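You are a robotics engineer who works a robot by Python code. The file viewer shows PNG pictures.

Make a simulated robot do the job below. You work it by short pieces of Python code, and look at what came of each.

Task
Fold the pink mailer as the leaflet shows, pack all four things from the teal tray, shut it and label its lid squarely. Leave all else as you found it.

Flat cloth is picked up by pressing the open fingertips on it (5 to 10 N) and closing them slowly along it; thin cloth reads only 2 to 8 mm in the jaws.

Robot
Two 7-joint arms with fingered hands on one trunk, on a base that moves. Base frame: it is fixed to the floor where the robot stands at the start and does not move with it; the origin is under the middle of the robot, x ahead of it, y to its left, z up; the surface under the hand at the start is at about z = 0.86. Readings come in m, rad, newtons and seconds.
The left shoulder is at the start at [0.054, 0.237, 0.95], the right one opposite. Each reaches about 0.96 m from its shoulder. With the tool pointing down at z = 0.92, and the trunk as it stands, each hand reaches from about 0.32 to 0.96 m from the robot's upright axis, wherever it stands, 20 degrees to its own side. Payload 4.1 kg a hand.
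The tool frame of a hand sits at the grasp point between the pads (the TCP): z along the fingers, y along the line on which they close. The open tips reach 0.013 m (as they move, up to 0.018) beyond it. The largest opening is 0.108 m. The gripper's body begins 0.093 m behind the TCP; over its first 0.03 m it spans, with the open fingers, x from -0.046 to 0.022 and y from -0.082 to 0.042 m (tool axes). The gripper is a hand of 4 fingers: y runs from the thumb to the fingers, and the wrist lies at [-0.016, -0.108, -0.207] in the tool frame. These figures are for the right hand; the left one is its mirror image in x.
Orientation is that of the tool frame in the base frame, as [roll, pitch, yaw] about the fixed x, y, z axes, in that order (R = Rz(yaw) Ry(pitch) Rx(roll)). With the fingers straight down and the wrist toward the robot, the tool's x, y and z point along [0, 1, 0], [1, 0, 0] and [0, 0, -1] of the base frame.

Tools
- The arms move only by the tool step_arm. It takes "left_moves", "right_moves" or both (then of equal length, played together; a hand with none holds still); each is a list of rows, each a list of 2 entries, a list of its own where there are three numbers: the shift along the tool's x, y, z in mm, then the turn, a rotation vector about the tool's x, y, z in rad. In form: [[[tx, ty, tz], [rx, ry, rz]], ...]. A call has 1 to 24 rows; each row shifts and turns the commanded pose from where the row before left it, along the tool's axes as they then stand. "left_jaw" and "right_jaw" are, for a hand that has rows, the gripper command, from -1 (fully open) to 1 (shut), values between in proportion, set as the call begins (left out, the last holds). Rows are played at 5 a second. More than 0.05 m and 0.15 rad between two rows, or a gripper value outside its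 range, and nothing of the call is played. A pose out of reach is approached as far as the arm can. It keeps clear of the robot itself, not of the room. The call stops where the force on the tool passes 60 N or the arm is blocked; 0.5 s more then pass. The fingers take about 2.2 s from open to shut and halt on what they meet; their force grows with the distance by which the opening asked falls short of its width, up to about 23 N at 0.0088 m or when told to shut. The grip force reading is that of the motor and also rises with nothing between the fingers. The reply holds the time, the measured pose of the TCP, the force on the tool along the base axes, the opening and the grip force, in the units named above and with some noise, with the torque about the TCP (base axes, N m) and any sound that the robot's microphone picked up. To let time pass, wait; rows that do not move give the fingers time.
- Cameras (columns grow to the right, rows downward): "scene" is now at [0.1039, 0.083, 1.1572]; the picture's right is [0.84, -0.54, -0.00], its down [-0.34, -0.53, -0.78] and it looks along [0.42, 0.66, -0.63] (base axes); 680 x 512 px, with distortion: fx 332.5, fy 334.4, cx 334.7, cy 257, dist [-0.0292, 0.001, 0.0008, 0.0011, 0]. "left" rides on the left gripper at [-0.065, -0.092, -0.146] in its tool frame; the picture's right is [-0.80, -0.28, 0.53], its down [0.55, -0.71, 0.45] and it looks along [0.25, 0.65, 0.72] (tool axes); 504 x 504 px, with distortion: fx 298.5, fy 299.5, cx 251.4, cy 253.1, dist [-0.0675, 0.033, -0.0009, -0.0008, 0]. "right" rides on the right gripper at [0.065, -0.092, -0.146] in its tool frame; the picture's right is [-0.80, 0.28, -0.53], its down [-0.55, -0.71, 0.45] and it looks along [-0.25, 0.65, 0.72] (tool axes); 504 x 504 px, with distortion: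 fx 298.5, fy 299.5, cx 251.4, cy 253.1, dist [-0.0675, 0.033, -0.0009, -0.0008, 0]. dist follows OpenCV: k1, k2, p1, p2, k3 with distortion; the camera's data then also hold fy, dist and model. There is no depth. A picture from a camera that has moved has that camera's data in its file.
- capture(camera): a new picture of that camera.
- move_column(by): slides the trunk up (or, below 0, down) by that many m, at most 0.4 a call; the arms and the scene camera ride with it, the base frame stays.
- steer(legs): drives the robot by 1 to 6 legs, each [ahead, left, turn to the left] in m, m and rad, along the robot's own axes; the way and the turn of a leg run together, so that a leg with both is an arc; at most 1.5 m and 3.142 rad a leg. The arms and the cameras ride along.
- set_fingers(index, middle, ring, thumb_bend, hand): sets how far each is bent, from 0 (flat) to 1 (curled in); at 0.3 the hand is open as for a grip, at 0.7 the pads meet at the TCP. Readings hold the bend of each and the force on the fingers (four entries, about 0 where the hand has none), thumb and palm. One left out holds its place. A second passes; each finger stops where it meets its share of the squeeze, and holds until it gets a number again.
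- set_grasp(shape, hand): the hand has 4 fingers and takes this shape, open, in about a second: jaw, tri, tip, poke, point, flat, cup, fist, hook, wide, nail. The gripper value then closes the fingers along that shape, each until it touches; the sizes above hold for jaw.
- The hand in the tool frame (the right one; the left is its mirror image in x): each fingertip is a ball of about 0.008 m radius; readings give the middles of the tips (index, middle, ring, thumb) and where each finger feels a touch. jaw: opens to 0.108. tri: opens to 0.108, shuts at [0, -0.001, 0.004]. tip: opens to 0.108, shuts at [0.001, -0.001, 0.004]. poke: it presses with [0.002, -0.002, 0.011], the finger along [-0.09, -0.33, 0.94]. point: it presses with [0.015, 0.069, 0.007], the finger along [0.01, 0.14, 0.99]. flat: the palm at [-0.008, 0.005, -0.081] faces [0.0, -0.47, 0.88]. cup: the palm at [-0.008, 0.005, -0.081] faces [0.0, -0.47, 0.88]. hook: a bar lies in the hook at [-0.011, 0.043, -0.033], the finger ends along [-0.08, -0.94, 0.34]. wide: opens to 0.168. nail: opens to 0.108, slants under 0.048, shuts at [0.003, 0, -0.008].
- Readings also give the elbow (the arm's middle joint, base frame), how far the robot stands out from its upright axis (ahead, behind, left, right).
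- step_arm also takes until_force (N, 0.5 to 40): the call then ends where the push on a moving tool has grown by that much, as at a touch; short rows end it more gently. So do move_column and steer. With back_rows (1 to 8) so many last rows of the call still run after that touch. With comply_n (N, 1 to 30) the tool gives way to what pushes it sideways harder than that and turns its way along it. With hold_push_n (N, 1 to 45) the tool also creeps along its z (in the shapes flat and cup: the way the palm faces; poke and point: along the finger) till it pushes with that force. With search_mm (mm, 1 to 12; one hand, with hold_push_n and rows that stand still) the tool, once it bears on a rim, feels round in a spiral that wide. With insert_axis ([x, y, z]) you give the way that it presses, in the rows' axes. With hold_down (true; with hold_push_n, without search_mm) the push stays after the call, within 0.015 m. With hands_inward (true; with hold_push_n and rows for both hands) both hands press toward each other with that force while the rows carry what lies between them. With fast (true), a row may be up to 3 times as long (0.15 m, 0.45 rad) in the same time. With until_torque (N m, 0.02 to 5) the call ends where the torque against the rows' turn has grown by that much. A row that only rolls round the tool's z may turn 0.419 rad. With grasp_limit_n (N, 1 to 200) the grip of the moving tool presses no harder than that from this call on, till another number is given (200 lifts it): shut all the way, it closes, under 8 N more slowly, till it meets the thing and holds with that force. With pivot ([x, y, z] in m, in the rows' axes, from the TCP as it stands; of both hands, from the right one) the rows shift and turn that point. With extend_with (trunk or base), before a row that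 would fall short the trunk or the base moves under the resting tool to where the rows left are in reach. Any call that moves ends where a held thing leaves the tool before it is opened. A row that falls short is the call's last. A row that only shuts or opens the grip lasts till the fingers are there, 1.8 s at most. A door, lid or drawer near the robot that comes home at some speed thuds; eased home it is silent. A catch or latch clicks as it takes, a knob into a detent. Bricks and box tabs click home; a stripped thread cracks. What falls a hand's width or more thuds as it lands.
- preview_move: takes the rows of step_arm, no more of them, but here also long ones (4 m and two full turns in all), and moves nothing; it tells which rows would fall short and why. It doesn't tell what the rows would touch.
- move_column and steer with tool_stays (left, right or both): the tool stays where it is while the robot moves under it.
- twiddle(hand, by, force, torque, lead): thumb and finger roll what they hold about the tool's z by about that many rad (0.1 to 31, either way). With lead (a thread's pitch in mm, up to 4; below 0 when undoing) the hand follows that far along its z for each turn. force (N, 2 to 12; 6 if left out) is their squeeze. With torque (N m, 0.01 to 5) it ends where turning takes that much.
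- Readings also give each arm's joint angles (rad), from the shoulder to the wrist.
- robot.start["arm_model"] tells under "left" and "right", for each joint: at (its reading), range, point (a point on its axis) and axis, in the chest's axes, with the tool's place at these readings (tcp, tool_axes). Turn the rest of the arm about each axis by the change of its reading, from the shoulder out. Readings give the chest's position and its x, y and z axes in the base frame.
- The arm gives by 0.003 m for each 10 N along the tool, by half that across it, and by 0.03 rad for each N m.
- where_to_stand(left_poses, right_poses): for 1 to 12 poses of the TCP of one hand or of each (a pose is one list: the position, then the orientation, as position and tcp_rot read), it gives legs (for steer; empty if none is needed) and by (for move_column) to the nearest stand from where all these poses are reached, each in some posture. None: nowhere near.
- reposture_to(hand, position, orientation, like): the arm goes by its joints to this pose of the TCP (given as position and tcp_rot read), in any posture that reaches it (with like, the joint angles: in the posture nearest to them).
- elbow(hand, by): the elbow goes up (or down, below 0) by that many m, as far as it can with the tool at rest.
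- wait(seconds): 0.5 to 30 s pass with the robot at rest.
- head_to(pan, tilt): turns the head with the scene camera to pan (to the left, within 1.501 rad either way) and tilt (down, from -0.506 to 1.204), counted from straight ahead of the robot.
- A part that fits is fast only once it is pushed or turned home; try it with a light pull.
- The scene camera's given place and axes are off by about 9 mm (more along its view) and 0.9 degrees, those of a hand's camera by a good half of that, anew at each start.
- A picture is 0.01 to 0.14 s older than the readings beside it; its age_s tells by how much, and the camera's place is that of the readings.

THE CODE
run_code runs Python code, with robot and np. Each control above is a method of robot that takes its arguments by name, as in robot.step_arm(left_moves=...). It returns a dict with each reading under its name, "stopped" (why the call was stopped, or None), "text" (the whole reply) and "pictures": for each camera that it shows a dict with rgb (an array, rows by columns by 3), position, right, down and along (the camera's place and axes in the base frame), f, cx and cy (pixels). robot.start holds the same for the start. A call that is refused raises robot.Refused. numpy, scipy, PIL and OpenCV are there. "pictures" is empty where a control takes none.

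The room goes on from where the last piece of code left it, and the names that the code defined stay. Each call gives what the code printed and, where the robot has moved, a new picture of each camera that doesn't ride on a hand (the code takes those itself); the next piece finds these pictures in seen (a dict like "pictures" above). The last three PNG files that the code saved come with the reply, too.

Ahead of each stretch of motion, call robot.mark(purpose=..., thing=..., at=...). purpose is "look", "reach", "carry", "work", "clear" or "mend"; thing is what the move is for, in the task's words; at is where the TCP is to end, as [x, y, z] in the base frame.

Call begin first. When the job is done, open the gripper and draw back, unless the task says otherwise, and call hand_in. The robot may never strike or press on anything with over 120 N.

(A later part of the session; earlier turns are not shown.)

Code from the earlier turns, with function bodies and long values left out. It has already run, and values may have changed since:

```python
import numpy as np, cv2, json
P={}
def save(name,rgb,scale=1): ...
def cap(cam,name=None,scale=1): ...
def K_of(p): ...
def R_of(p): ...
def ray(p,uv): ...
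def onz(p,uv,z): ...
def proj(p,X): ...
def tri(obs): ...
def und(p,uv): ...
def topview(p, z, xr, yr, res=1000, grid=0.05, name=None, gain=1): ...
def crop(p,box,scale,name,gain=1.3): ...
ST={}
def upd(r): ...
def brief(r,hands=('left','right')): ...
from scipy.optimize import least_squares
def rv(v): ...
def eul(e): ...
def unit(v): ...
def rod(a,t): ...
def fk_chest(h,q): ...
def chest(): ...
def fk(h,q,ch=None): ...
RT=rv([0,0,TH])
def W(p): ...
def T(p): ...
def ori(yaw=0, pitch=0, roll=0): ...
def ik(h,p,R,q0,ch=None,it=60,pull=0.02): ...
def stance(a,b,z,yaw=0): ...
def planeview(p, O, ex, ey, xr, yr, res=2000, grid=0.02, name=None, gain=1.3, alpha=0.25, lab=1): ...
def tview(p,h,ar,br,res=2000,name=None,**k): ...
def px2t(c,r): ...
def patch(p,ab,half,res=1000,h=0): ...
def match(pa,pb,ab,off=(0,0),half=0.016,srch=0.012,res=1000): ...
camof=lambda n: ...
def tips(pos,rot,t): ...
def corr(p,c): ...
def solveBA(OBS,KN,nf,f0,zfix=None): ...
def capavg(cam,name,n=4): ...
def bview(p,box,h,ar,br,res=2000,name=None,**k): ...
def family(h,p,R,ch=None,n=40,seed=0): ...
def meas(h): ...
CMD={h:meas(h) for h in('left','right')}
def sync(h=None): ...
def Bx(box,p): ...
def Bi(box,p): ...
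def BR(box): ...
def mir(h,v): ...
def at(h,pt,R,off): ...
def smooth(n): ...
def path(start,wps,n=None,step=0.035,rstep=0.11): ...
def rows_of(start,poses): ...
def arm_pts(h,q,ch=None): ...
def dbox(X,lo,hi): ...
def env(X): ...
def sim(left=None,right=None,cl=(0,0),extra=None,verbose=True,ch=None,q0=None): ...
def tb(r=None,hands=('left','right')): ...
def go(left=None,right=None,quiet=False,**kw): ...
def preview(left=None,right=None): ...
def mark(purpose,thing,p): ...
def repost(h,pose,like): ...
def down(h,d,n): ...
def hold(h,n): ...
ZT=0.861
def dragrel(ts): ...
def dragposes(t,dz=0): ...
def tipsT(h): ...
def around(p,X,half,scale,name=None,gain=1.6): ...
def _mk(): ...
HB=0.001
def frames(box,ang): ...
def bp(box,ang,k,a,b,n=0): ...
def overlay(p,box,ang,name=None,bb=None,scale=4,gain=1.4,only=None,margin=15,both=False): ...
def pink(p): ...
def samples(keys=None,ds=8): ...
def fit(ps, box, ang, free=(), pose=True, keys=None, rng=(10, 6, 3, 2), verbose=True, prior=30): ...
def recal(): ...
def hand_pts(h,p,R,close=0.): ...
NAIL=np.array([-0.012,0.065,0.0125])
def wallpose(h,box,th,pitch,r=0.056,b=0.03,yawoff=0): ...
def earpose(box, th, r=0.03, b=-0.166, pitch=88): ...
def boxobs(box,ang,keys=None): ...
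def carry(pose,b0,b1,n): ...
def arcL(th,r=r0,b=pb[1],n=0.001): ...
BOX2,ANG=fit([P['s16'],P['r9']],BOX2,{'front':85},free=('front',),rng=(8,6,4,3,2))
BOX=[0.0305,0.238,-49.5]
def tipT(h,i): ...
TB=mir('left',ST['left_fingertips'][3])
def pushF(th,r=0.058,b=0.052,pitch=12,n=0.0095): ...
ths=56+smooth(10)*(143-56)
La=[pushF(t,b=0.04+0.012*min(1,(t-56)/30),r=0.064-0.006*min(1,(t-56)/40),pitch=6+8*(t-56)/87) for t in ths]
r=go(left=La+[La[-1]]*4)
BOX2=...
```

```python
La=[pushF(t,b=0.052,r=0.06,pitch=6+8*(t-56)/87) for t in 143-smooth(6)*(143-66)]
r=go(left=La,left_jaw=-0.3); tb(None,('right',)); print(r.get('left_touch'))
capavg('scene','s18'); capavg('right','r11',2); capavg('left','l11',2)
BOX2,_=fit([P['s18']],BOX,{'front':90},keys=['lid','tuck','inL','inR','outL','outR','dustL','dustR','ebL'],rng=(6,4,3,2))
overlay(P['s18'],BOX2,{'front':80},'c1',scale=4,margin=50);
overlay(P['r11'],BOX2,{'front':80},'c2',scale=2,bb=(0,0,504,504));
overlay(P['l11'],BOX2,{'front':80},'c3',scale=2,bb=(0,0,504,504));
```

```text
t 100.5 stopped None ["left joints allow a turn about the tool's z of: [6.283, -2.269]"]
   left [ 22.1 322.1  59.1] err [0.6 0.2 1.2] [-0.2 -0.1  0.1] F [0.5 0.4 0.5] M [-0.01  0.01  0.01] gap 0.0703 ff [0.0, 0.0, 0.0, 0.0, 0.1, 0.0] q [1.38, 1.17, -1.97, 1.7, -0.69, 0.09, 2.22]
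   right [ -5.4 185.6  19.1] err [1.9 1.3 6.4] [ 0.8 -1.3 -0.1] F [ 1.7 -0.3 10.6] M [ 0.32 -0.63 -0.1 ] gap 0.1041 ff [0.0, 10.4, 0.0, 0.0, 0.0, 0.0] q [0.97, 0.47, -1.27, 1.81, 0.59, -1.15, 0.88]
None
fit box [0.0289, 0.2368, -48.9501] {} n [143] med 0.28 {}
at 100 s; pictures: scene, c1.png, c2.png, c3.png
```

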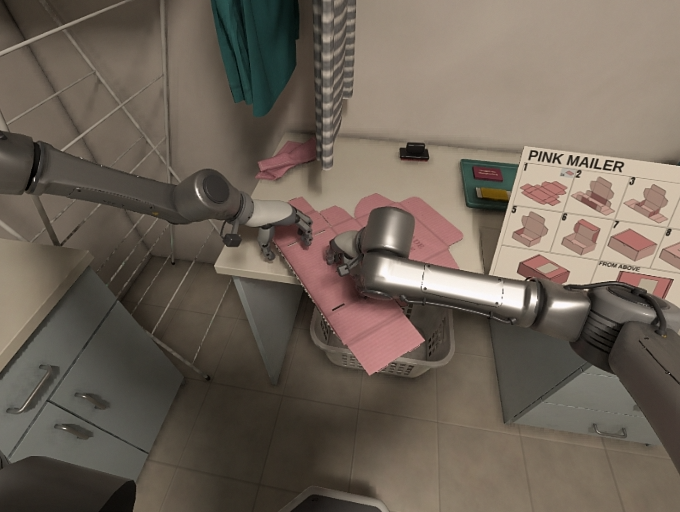

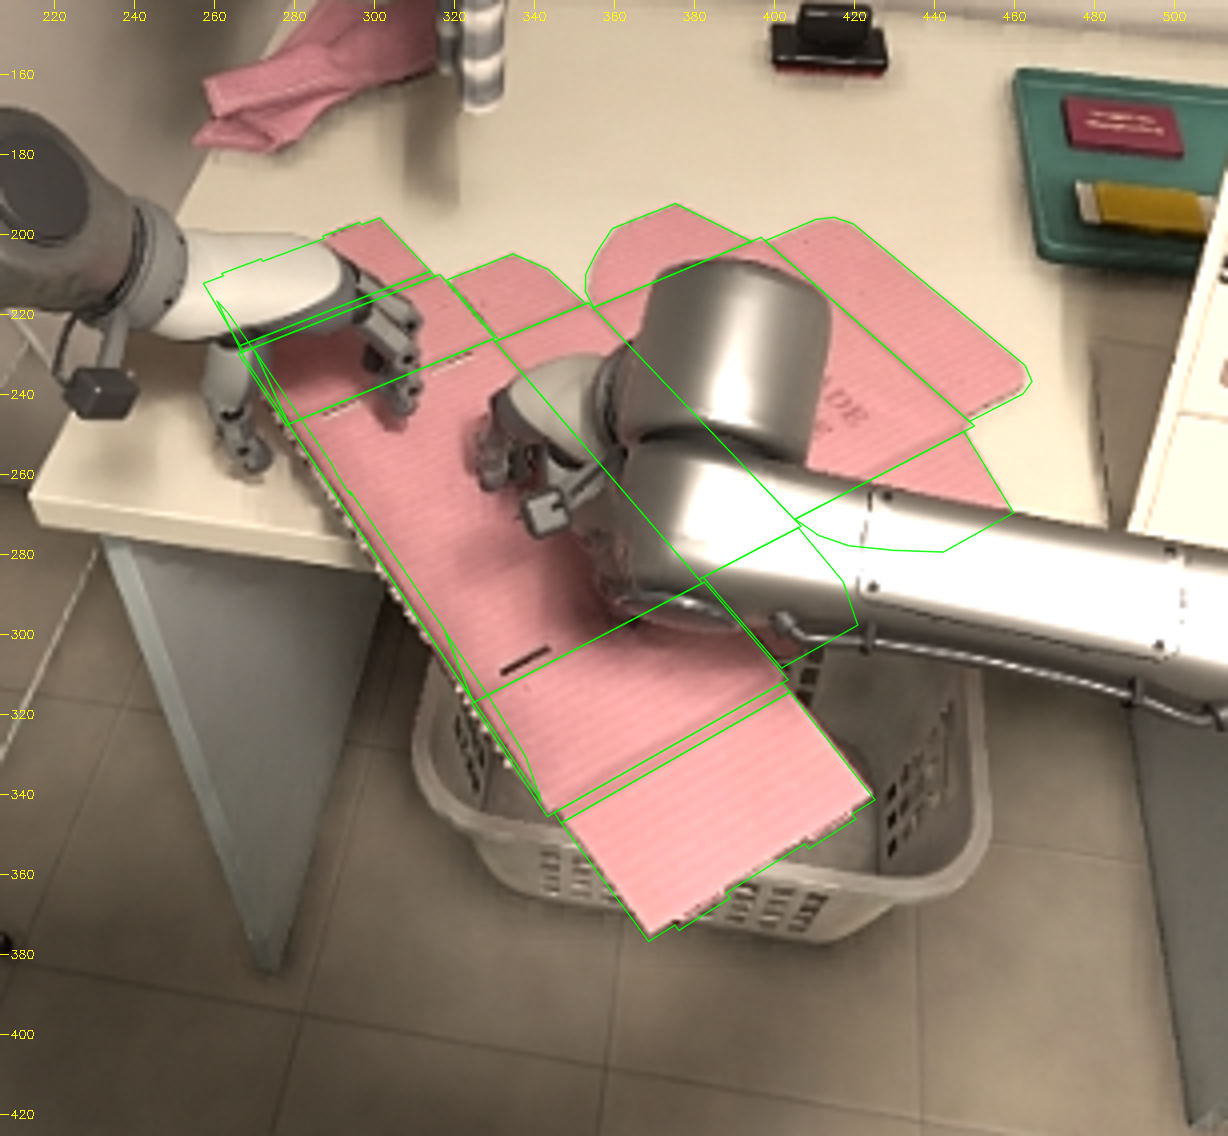

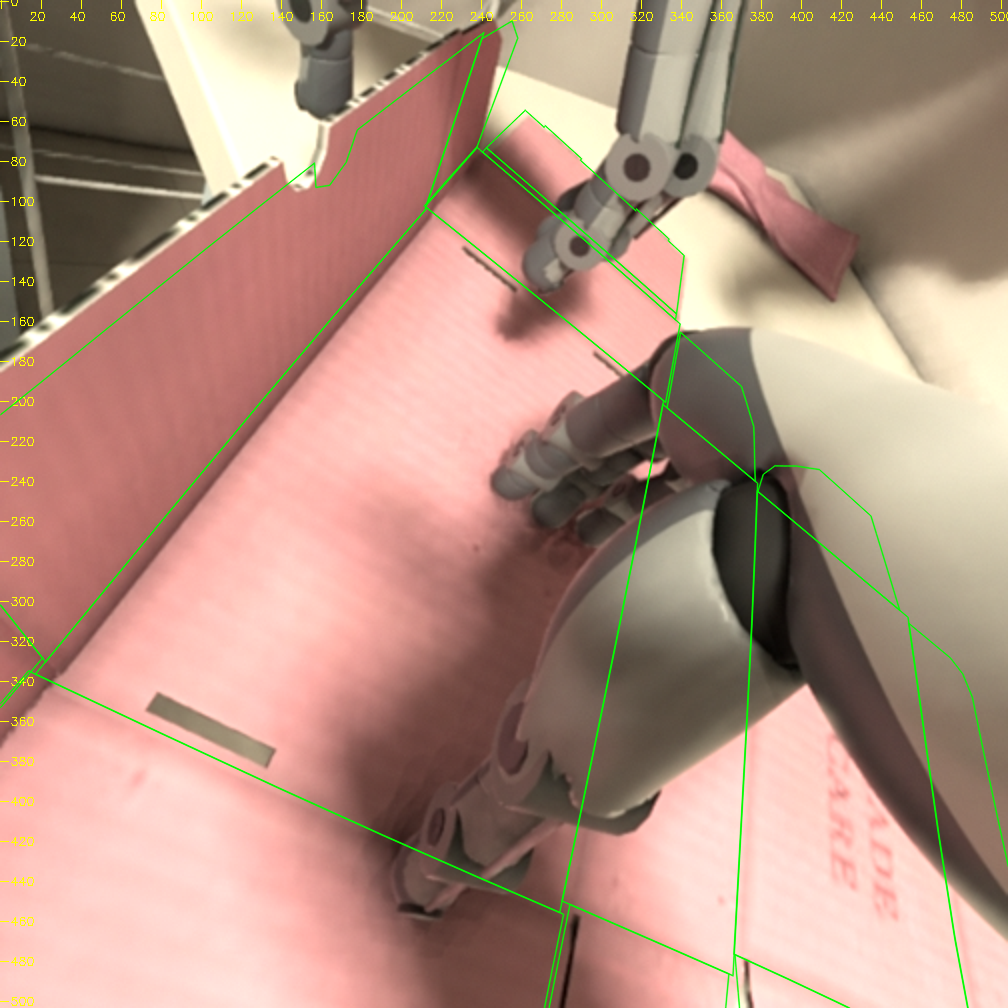

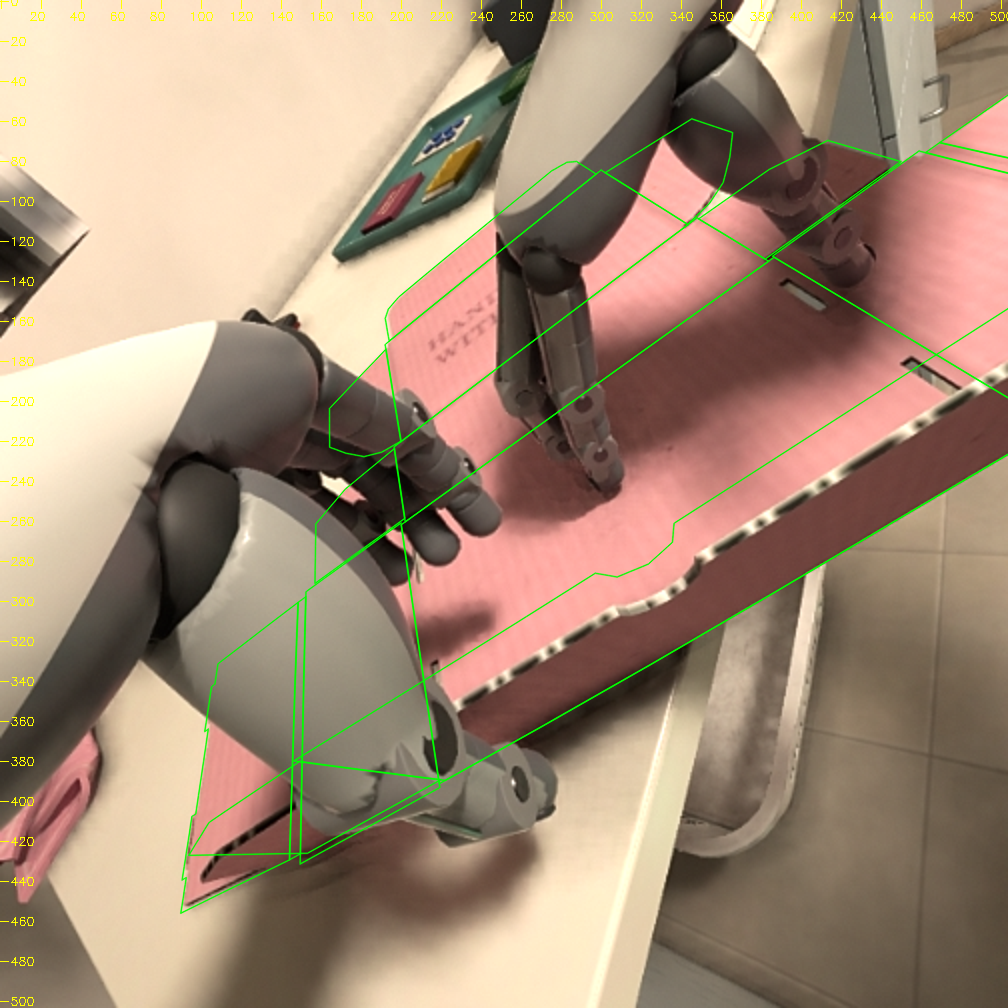

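```python
BOX=[0.0295,0.2375,-49.1]
TB=mir('left',ST['left_fingertips'][3])
La=[pushF(t,b=0.052,r=0.06,pitch=6+8*(t-56)/87) for t in 66+smooth(7)*(132-66)]
q=sim(La,[CMD['right']]*7,cl=(0.35,0))
r=go(left=La); tb(None,('right',))
for s in(0.5,1,2,3):
    r=robot.wait(seconds=s); upd(r); print(r['time'],np.round(np.array(r['left_force'])@RT@BR(BOX),2),r['left_finger forces'],np.round(Bi(BOX,tipT('left',3))*1000,1))
capavg('left','l12',2)
overlay(P['l12'],BOX,{'front':131},'c3',scale=2,bb=(0,0,504,504));
```

```text
n 7 joint margin {'left': (np.float64(0.58), 0), 'right': (np.float64(0.72), 6)} {'left': [1.31, 1.05, -1.84, 1.6, -0.61, 0.05, 2.15], 'right': [0.98, 0.47, -1.28, 1.79, 0.62, -1.14, 0.87]}
   r:table -4@0 middle | hands 20@6 index/ring
t 102.5 stopped None ["left joints allow a turn about the tool's z of: [6.283, -2.618]"]
   left [ 64.5 268.3  65.6] err [-0.5 -0.1  0.8] [-0.1  0.   0. ] F [-2.1  2.7  0.8] M [0.08 0.03 0.  ] gap 0.0689 ff [0.0, 0.0, 0.0, 0.1, 2.6, 0.0] q [1.32, 1.05, -1.85, 1.61, -0.64, 0.05, 2.19]
   right [ -5.7 186.   19.2] err [1.7 1.7 6.5] [ 0.8 -1.3 -0.1] F [ 1.4 -1.3 10.6] M [ 0.31 -0.58 -0.1 ] gap 0.1039 ff [0.1, 10.8, 0.1, 0.0, 0.1, 0.0] q [0.97, 0.47, -1.27, 1.81, 0.59, -1.15, 0.88]
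103.0 [-3.53  0.1   0.9 ] [0.1, 0.0, 0.1, 0.0, 2.7, 0.0] [-40.9  51.5  53.7]
104.0 [-2.14 -0.65  0.3 ] [0.0, 0.0, 0.0, 0.0, 2.3, 0.0] [-41.6  52.2  52.8]
106.0 [-1.61 -0.15  1.9 ] [0.0, 0.1, 0.1, 0.0, 2.5, 0.1] [-42.   52.4  53.2]
109.0 [-1.97 -0.11  2.2 ] [0.0, 0.0, 0.0, 0.0, 2.1, 0.0] [-42.   52.3  53.1]
at 109 s; pictures: scene, c3.png
```

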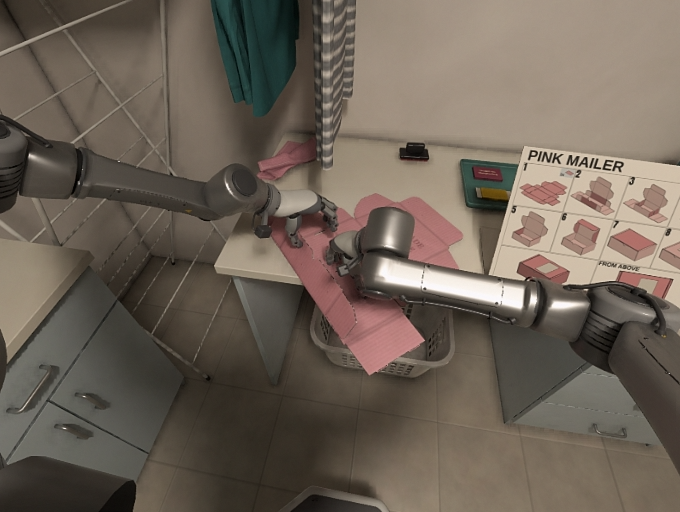

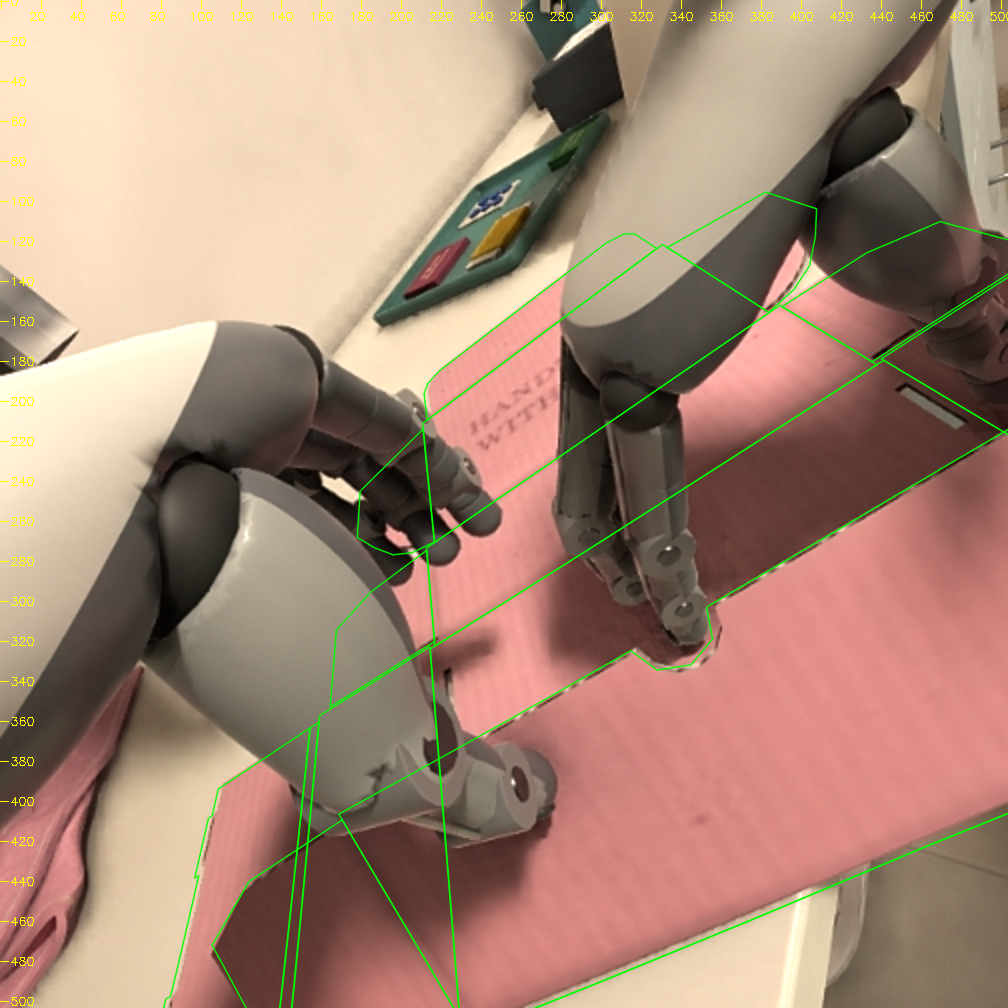

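```python
La=[pushF(t,b=0.052,r=0.06,pitch=6+8*(t-56)/87) for t in 132-smooth(6)*(132-66)]
r=go(left=La,left_jaw=-0.6); print(r.get('left_touch'))
capavg('scene','s19'); capavg('right','r12',2); capavg('left','l13',2)
def fitpts(obs,box,ang,free=(),pose=False,verbose=True,prior=40):
    # obs: (picture, panel, (a,b), uv) for a point, or (picture, panel, ((a0,b0),(a1,b1)), uv) for a point on an edge
    def unpack(x):
        b=list(np.array(box)+(x[:3]*np.array([.001,.001,.3]) if pose else 0)); a=dict(ang)
        for i,k in enumerate(free): a[k]=ang.get(k,0)+x[3+i]
        return b,a
    def res(x):
        F=frames(*unpack(x)); o=[]
        for n,k,g,uv in obs:
            g=np.array(g,float).reshape(-1,2)/1000
            if len(g)==2: g=np.linspace(g[0],g[1],25)
            u=proj(P[n],W(F[k][1]+np.c_[g,np.zeros(len(g))]@F[k][0].T))
            if len(g)==1: o+=list(u[0]-uv)
            else:
                i=min(np.linalg.norm(u-uv,axis=1).argmin(),23); t=unit(u[i+1]-u[i]); o.append(t[0]*(uv[1]-u[i,1])-t[1]*(uv[0]-u[i,0]))
        return np.r_[o,x/prior]
    so=least_squares(res,np.zeros(3+len(free))); b,a=unpack(so.x)
    if verbose: print('fitpts',np.round(b,4).tolist(),{k:round(float(a[k]),1) for k in free},'res',np.round(so.fun[:-len(so.x)],1).tolist())
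    return b,a
fitpts([('l11','front',((-148.5,-113),(-148.5,113)),(400,248)),('l11','front',((-148.5,-113),(-148.5,113)),(260,334)),('r11','front',((-148.5,-113),(-148.5,113)),(50,147))],BOX,{'front':75},['front'])
overlay(P['r12'],BOX,{'front':72},'c2',scale=2,bb=(0,0,504,504));
overlay(P['l13'],BOX,{'front':72},'c3',scale=2,bb=(0,0,504,504));
```

```text
t 110.8 stopped None ["left joints allow a turn about the tool's z of: [6.283, -2.269]"]
   left [ 23.3 317.3  61.4] err [ 0.9 -0.3  1.1] [-0.2 -0.   0.2] F [0.3 0.2 0.1] M [-0.   -0.01  0.  ] gap 0.0858 ff [0.1, 0.1, 0.1, 0.0, 0.1, 0.0] q [1.41, 1.16, -2.01, 1.71, -0.65, 0.07, 2.22]
None
fitpts [0.0295, 0.2375, -49.1] {'front': 73.8} res [-6.2, -6.0, 9.6]
at 111 s; pictures: scene, c2.png, c3.png
```

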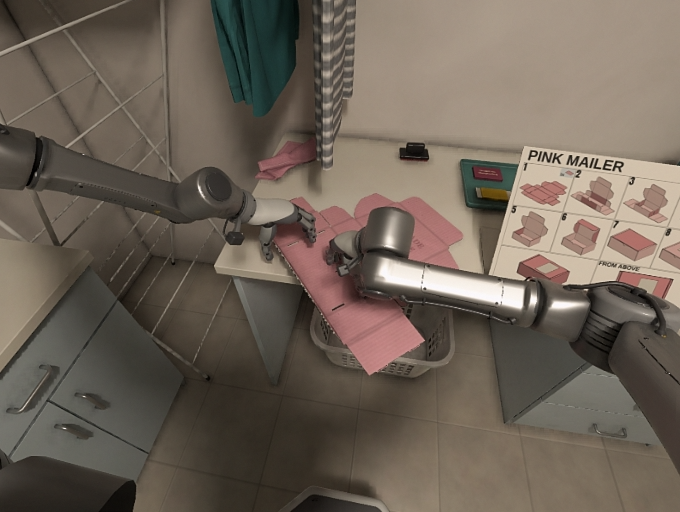

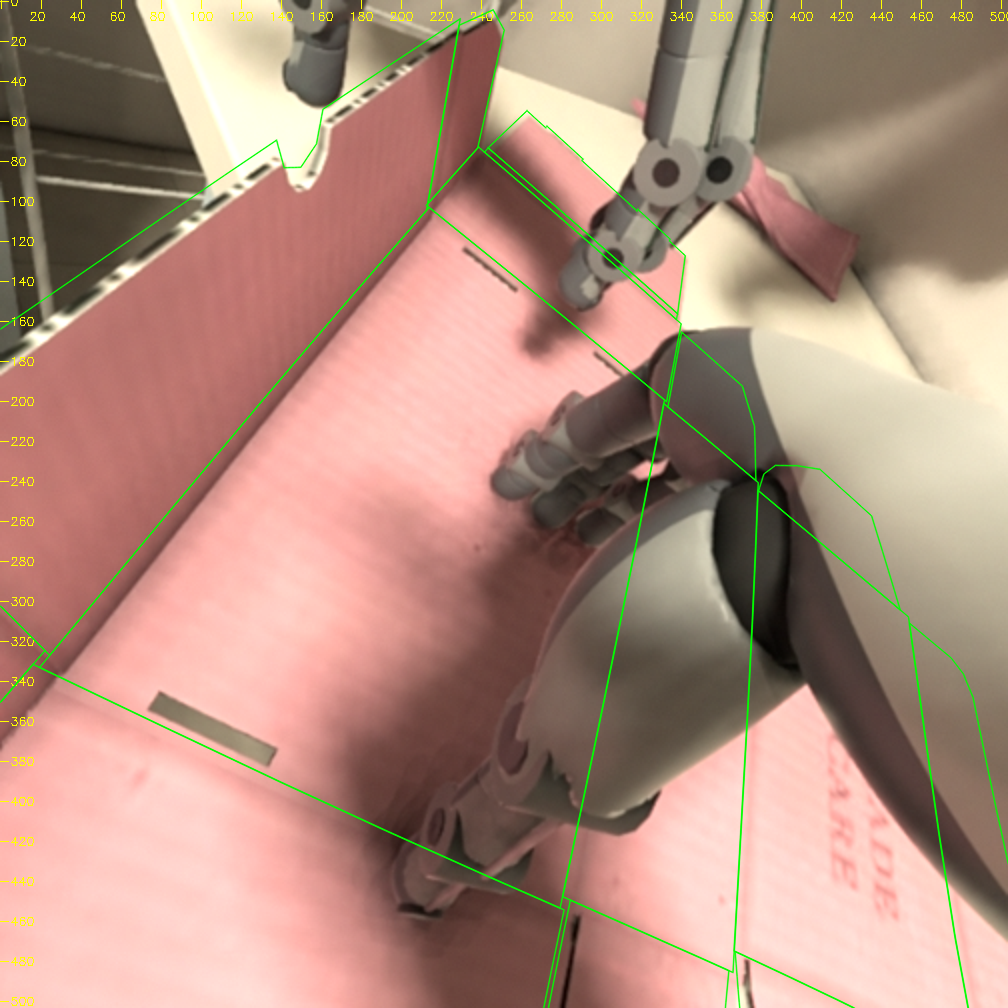

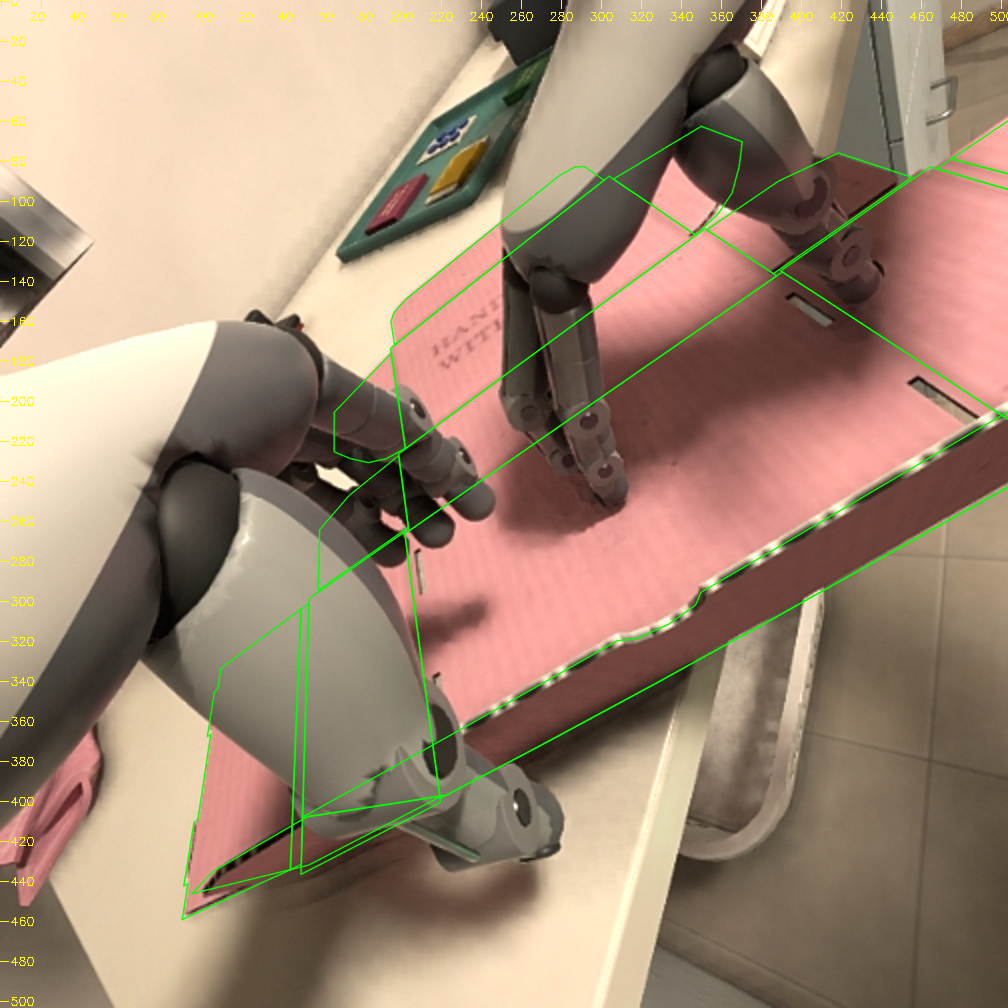

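```python
ANG={'front':73}
print('edge',np.round(T(onz(P['l13'],[(346,400),(326,480),(337,440)],ZT))*1000,1).tolist(), np.round(T(onz(P['r12'],[(75,0),(135,150)],ZT))*1000,1).tolist())
print(np.round(T(onz(P['s19'],[(216,265),(290,275),(500,300),(670,320)],ZT))*1000,1).tolist())
def earpose(box,th,r=0.033,b=-0.171,pitch=90,lead=0):
    Rh=rod(np.array([0,-1.,0]),np.radians(th)); Rg=rod(np.array([0,-1.,0]),np.radians(th+lead)); c=np.array([0.0745,0,HB])
    return Bx(box,c+Rh@np.array([r,b,0])), BR(box)@Rg@ori(90,pitch)
lh=at('left',Bx(BOX,[-0.022,0.05,0.0017-0.006]),ori(BOX[2],-4),NAIL)
La=path(CMD['left'],[(lh[0]+[0,0,0.025],lh[1]),lh],n=7)
q=sim(La,None,cl=(0,0),extra=boxobs(BOX,ANG,['front','efL','efR']))
p,R=CMD['right']; Rb=BR(BOX)
Ra=path(CMD['right'],[(p+[0,0,0.04]+Rb@[0.01,-0.02,0],R),(Bx(BOX,[0.10,-0.2,0.08]),ori(40,45)),earpose(BOX,0,b=-0.232,r=0.038),earpose(BOX,0)],n=20)
q=sim([lh],Ra,cl=(0,0.3),extra=boxobs(BOX,ANG),q0=q)
box2=[0.034,0.15,BOX[2]]
Rr=[earpose(BOX,t,lead=min(8,t/5)) for t in np.linspace(0,65,10)]+[earpose(box2,t,lead=8) for t in np.linspace(65,120,8)]
q=sim(None,Rr,cl=(0,1),q0=q,extra=lambda X,i:boxobs(BOX if i<10 else box2,ANG,['outR','inR'])(X))
preview(None,Ra+Rr)
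```

```text
edge [[-24.6, 340.3, 0.0], [-24.6, 383.2, 0.0], [-25.2, 362.5, 0.0]] [[-22.0, 461.3, 0.0], [-21.6, 316.7, 0.0]]
[[-12.4, 502.2, 0.0], [-11.3, 318.1, 0.0], [0.0, -156.5, 0.0], [8.5, -515.2, 0.0]]
  n 7 joint margin {'left': (np.float64(0.26), 4)} {'left': [1.55, 1.01, -2.28, 1.66, -0.6, 0.06, 2.28]}
   l:table -4@6 middle | l:front 14@6 thumb | hands 29@6 index/index
  n 20 joint margin {'left': (np.float64(0.27), 19), 'right': (np.float64(0.33), 6)} {'left': [1.56, 1.01, -2.3, 1.68, -0.5, 0.04, 2.19], 'right': [0.04, 0.08, -0.35, 1.19, -0.25, 1.08, 0.41]}
   l:table -4@0 middle | l:base -6@0 middle | l:front 14@0 thumb | r:table 9@19 thumb | r:base 14@0 middle | r:back 28@0 ring | r:ebR 35@19 thumb | r:outR 22@0 thumb | r:inR 17@19 palm
  n 18 joint margin {'right': (np.float64(0.49), 0)} {'right': [0.12, 0.72, -0.49, 1.7, -1.31, 0.78, -0.32]}
   r:table 1@0 ring | r:outR -3@17 index | r:inR -9@17 palm
every row is in reach
right fingertips at the last pose, as now bent (base frame): [[0.162, 0.097, 0.846], [0.152, 0.103, 0.859], [0.141, 0.104, 0.873], [0.239, 0.056, 0.933]]
at 111 s; pictures: scene
```

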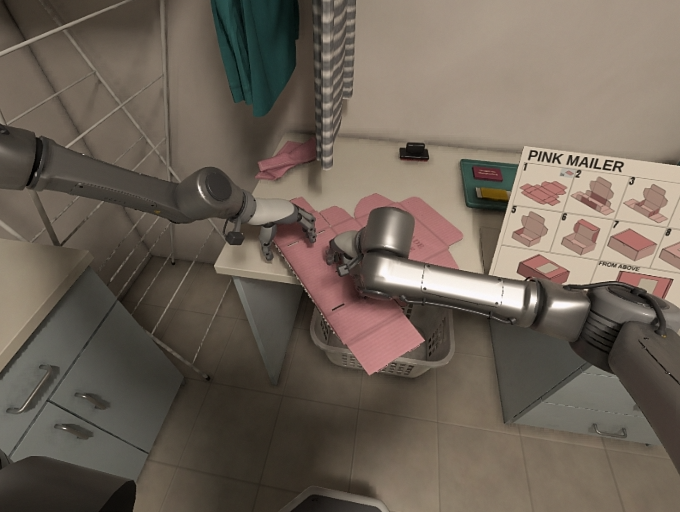

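```python
def earpose(box,th,r=0.036,b=-0.170,pitch=90,lead=0):
    Rh=rod(np.array([0,-1.,0]),np.radians(th)); Rg=rod(np.array([0,-1.,0]),np.radians(th+lead)); c=np.array([0.0745,0,HB])
    return Bx(box,c+Rh@np.array([r,b,0])), BR(box)@Rg@ori(90,pitch)
mark('work','base of the pink mailer (hold)',lh[0])
r=go(left=La,left_jaw=-1)
Ra=path(CMD['right'],[(p+[0,0,0.04]+Rb@[0.01,-0.02,0],R),(Bx(BOX,[0.10,-0.2,0.08]),ori(40,45)),earpose(BOX,0,b=-0.232,r=0.038),earpose(BOX,0)],n=20)
mark('reach','right rear ear of the pink mailer',Ra[-1][0])
r=go(right=Ra[:5],quiet=True); r=go(right=Ra[5:],right_jaw=0.2); tb(None,('left',))
capavg('scene','s20'); capavg('right','r13',2); capavg('left','l14',2)
FL=['lid','tuck','inL','inR','outL','outR','dustL','dustR','ebL']
BOX2,_=fit([P['s20']],BOX,ANG,keys=FL,rng=(6,4,3,2)); fit([P['l14']],BOX,ANG,keys=FL,rng=(6,4,3,2))
overlay(P['s20'],BOX2,ANG,'c1',scale=4,margin=50);
overlay(P['r13'],BOX2,ANG,'c2',scale=2,bb=(0,0,504,504));
overlay(P['l14'],BOX2,ANG,'c3',scale=2,bb=(0,0,504,504));
```

```text
t 112.7 stopped None ["left joints allow a turn about the tool's z of: [6.283, -0.175]"]
   left [  3.8 325.2  17.9] err [ 1.8 -2.1  5.2] [-0.5 -0.5  0.2] F [-0.5  0.9  9.2] M [-0.31 -0.37 -0.01] gap 0.103 ff [0.0, 8.4, 0.1, 0.1, 0.0, 0.0] q [1.56, 1.02, -2.28, 1.67, -0.62, 0.05, 2.31]
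t 117.9 stopped None ["right joints allow a turn about the tool's z of: [0.873, -3.491]"]
   right [-28.4  43.7   0.6] err [-1.7  1.  -0.4] [ 0.3 -0.3  0. ] F [-0.  -0.3 -1. ] M [-0.03 -0.01  0.01] gap 0.0451 ff [0.1, 0.0, 0.0, 0.0, 0.0, 0.1] q [0.05, 0.1, -0.37, 1.19, -0.22, 1.08, 0.39]
   left [  4.2 323.6  17.3] err [ 2.2 -3.8  4.6] [-0.7 -0.8  0.2] F [-0.3  1.5  8.5] M [-0.29 -0.37  0.06] gap 0.1043 ff [0.1, 8.4, 0.1, 0.0, 0.0, 0.0] q [1.56, 1.02, -2.27, 1.67, -0.62, 0.05, 2.31]
fit box [0.0298, 0.2372, -48.7877] {} n [159] med 0.38 {}
fit box [0.0322, 0.2364, -48.6904] {} n [70] med 0.23 {}
at 118 s; pictures: scene, c1.png, c2.png, c3.png
```

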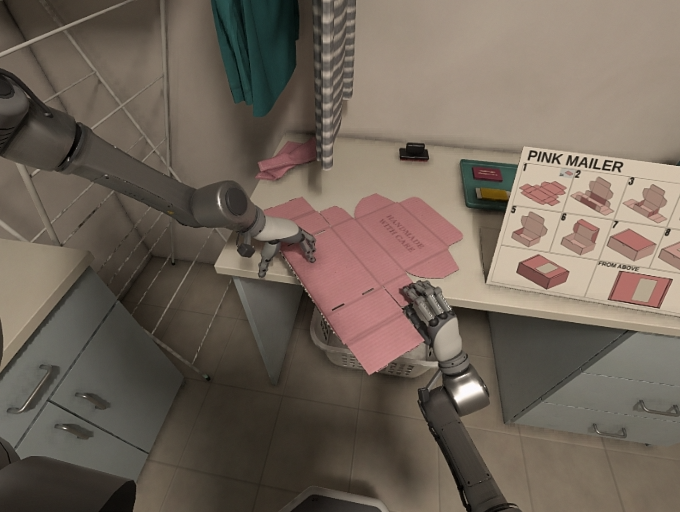

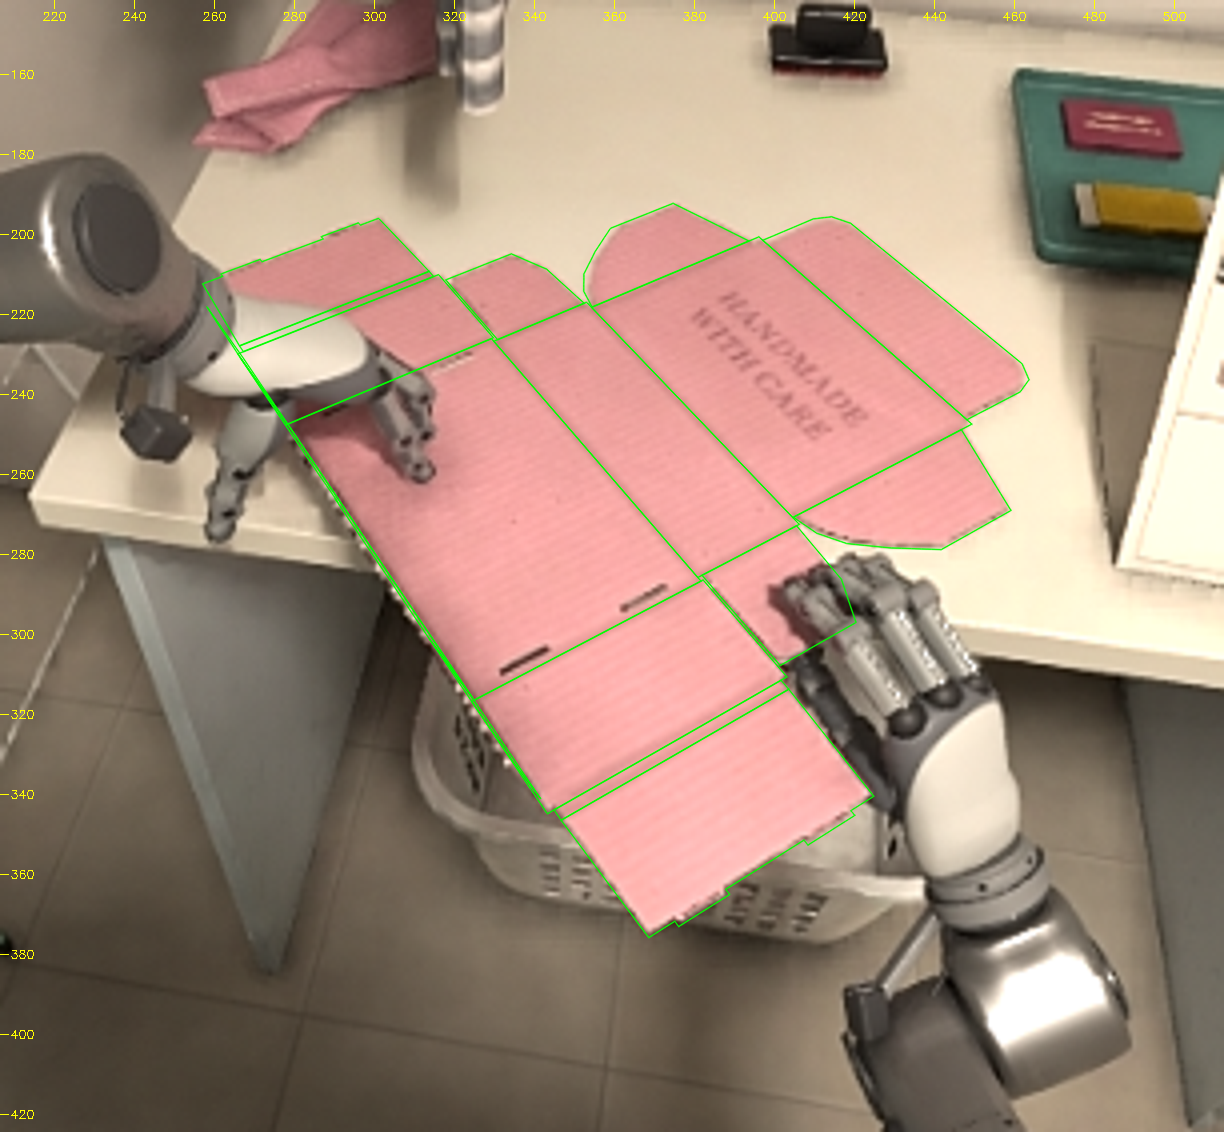

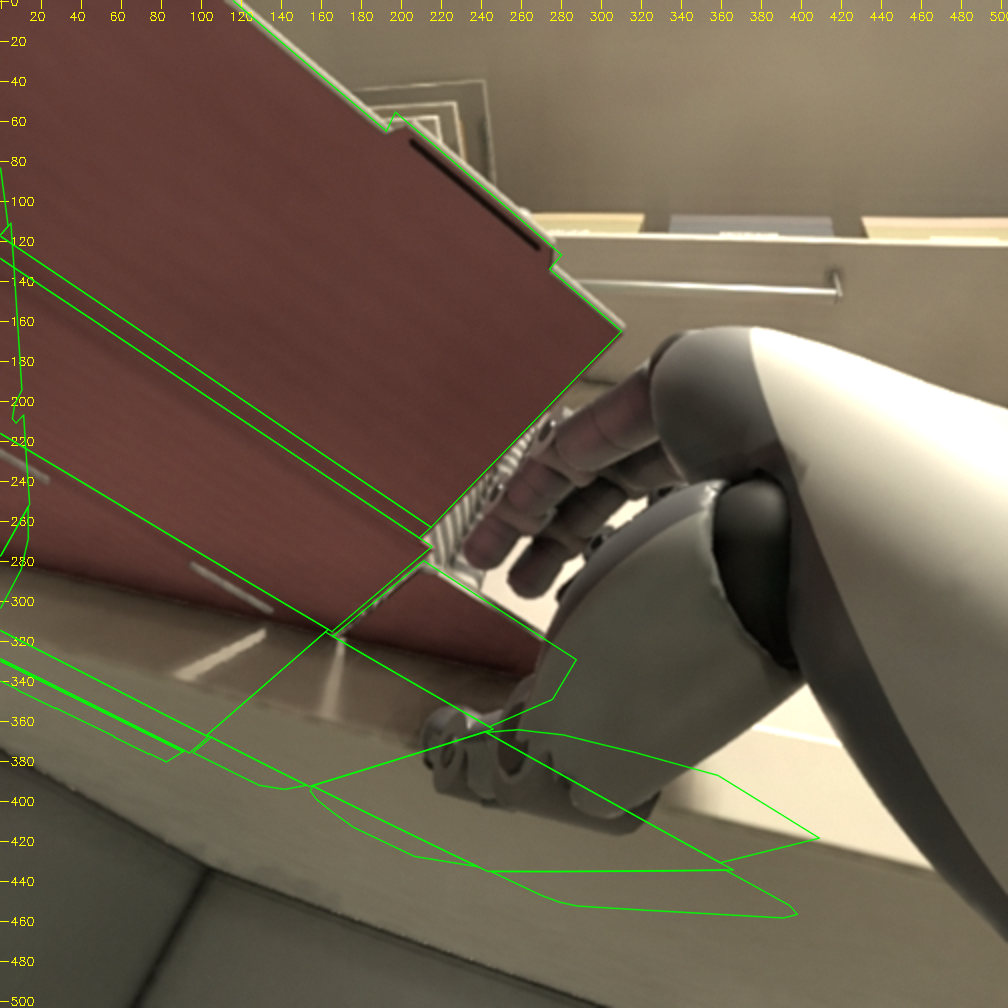

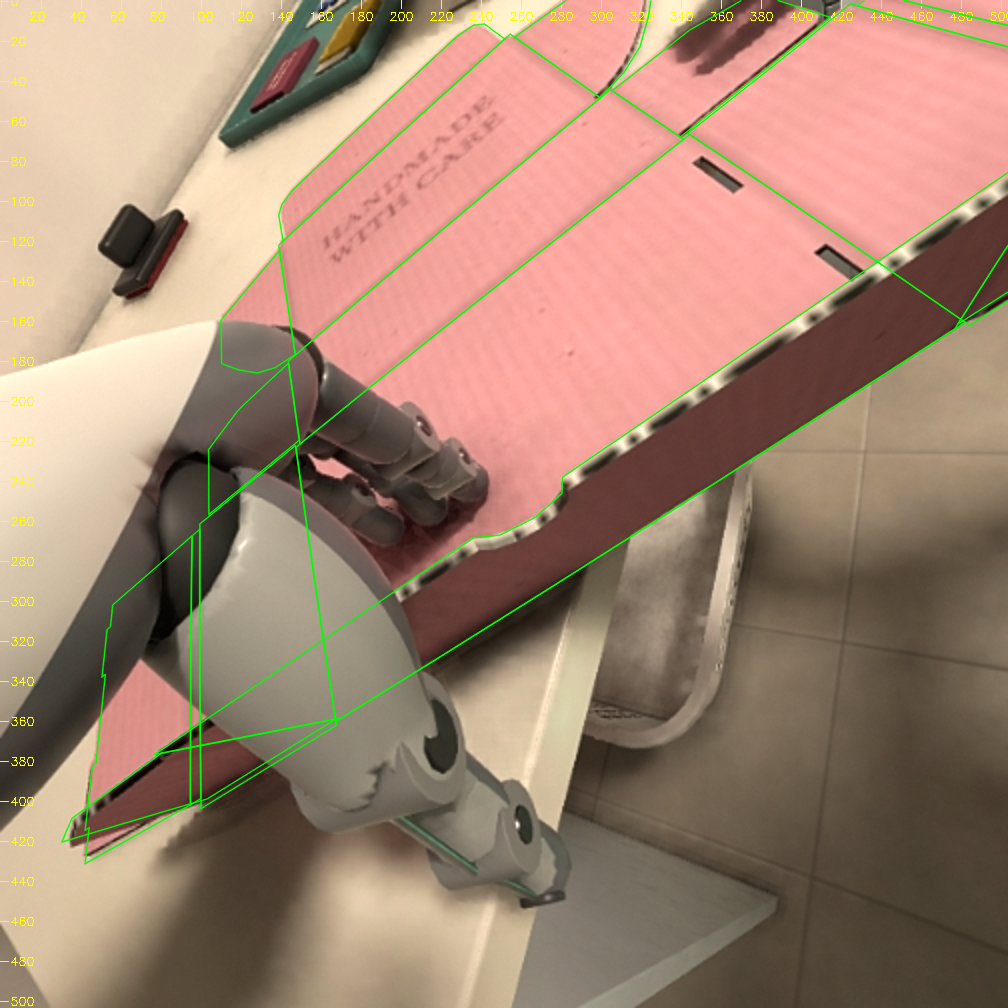

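```python
BOX=[0.0305,0.237,-48.8]
mark('work','back wall of the pink mailer',earpose(BOX,60)[0])
r=go(right=[earpose(BOX,0)]*3,right_jaw=1,grasp_limit_n=200); print(r.get('right_touch'))
Rr=[earpose(BOX,t,lead=min(8,t/5)) for t in smooth(11)*60]
r=go(right=Rr); print(r.get('right_touch')); tb(None,('left',))
capavg('scene','s21'); capavg('left','l15',2)
ANG['back']=58
BOX2,A2=fit([P['s21'],P['l15']],BOX,ANG,free=('back','lid'),rng=(12,8,6,4,3,2))
overlay(P['s21'],BOX2,A2,'c1',scale=4,margin=50);
overlay(P['l15'],BOX2,A2,'c3',scale=2,bb=(0,0,504,504));
```

```text
t 119.0 stopped None ["right joints allow a turn about the tool's z of: [1.047, -3.491]"]
   right [-25.5  41.6   0.7] err [-0.9 -0.2 -0.3] [ 0.1 -0.2  0.2] F [-0.3  0.  -0.1] M [ 0.01  0.02 -0.02] gap 0.0271 ff [0.0, 0.0, 0.0, 0.1, 0.0, 0.0] q [0.05, 0.1, -0.37, 1.19, -0.22, 1.08, 0.4]
None
t 121.7 stopped None ["right joints allow a turn about the tool's z of: [2.094, -2.269]"]
   right [-37.7  55.2  31.4] err [-1.2 -0.2 -0.8] [ 0.2  0.  -0.3] F [ 1.1 -1.5  0.1] M [ 0.15  0.16 -0.02] gap 0.0004 ff [15.8, 3.8, 0.0, 0.0, 20.3, 0.1] q [0.14, 0.37, -0.43, 1.37, -0.76, 1.05, -0.09]
[[0.0108, 0.0028, 0.0045], [-0.007, -0.0041, 0.001], None, [-0.0011, -0.005, 0.0023]]
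   left [  4.4 325.4  17.6] err [ 2.4 -2.   4.9] [-0.5 -0.8  0.2] F [0.5 1.  8.1] M [-0.27 -0.38  0.05] gap 0.1039 ff [0.0, 7.3, 0.1, 0.0, 0.1, 0.1] q [1.56, 1.02, -2.27, 1.67, -0.62, 0.05, 2.31]
fit box [0.0283, 0.237, -49.1992] {'back': np.float64(43.0), 'lid': np.float64(-0.3)} n [205, 89] med 0.44 {'back': 0, 'lid': 4}
at 122 s; pictures: scene, c1.png, c3.png
```

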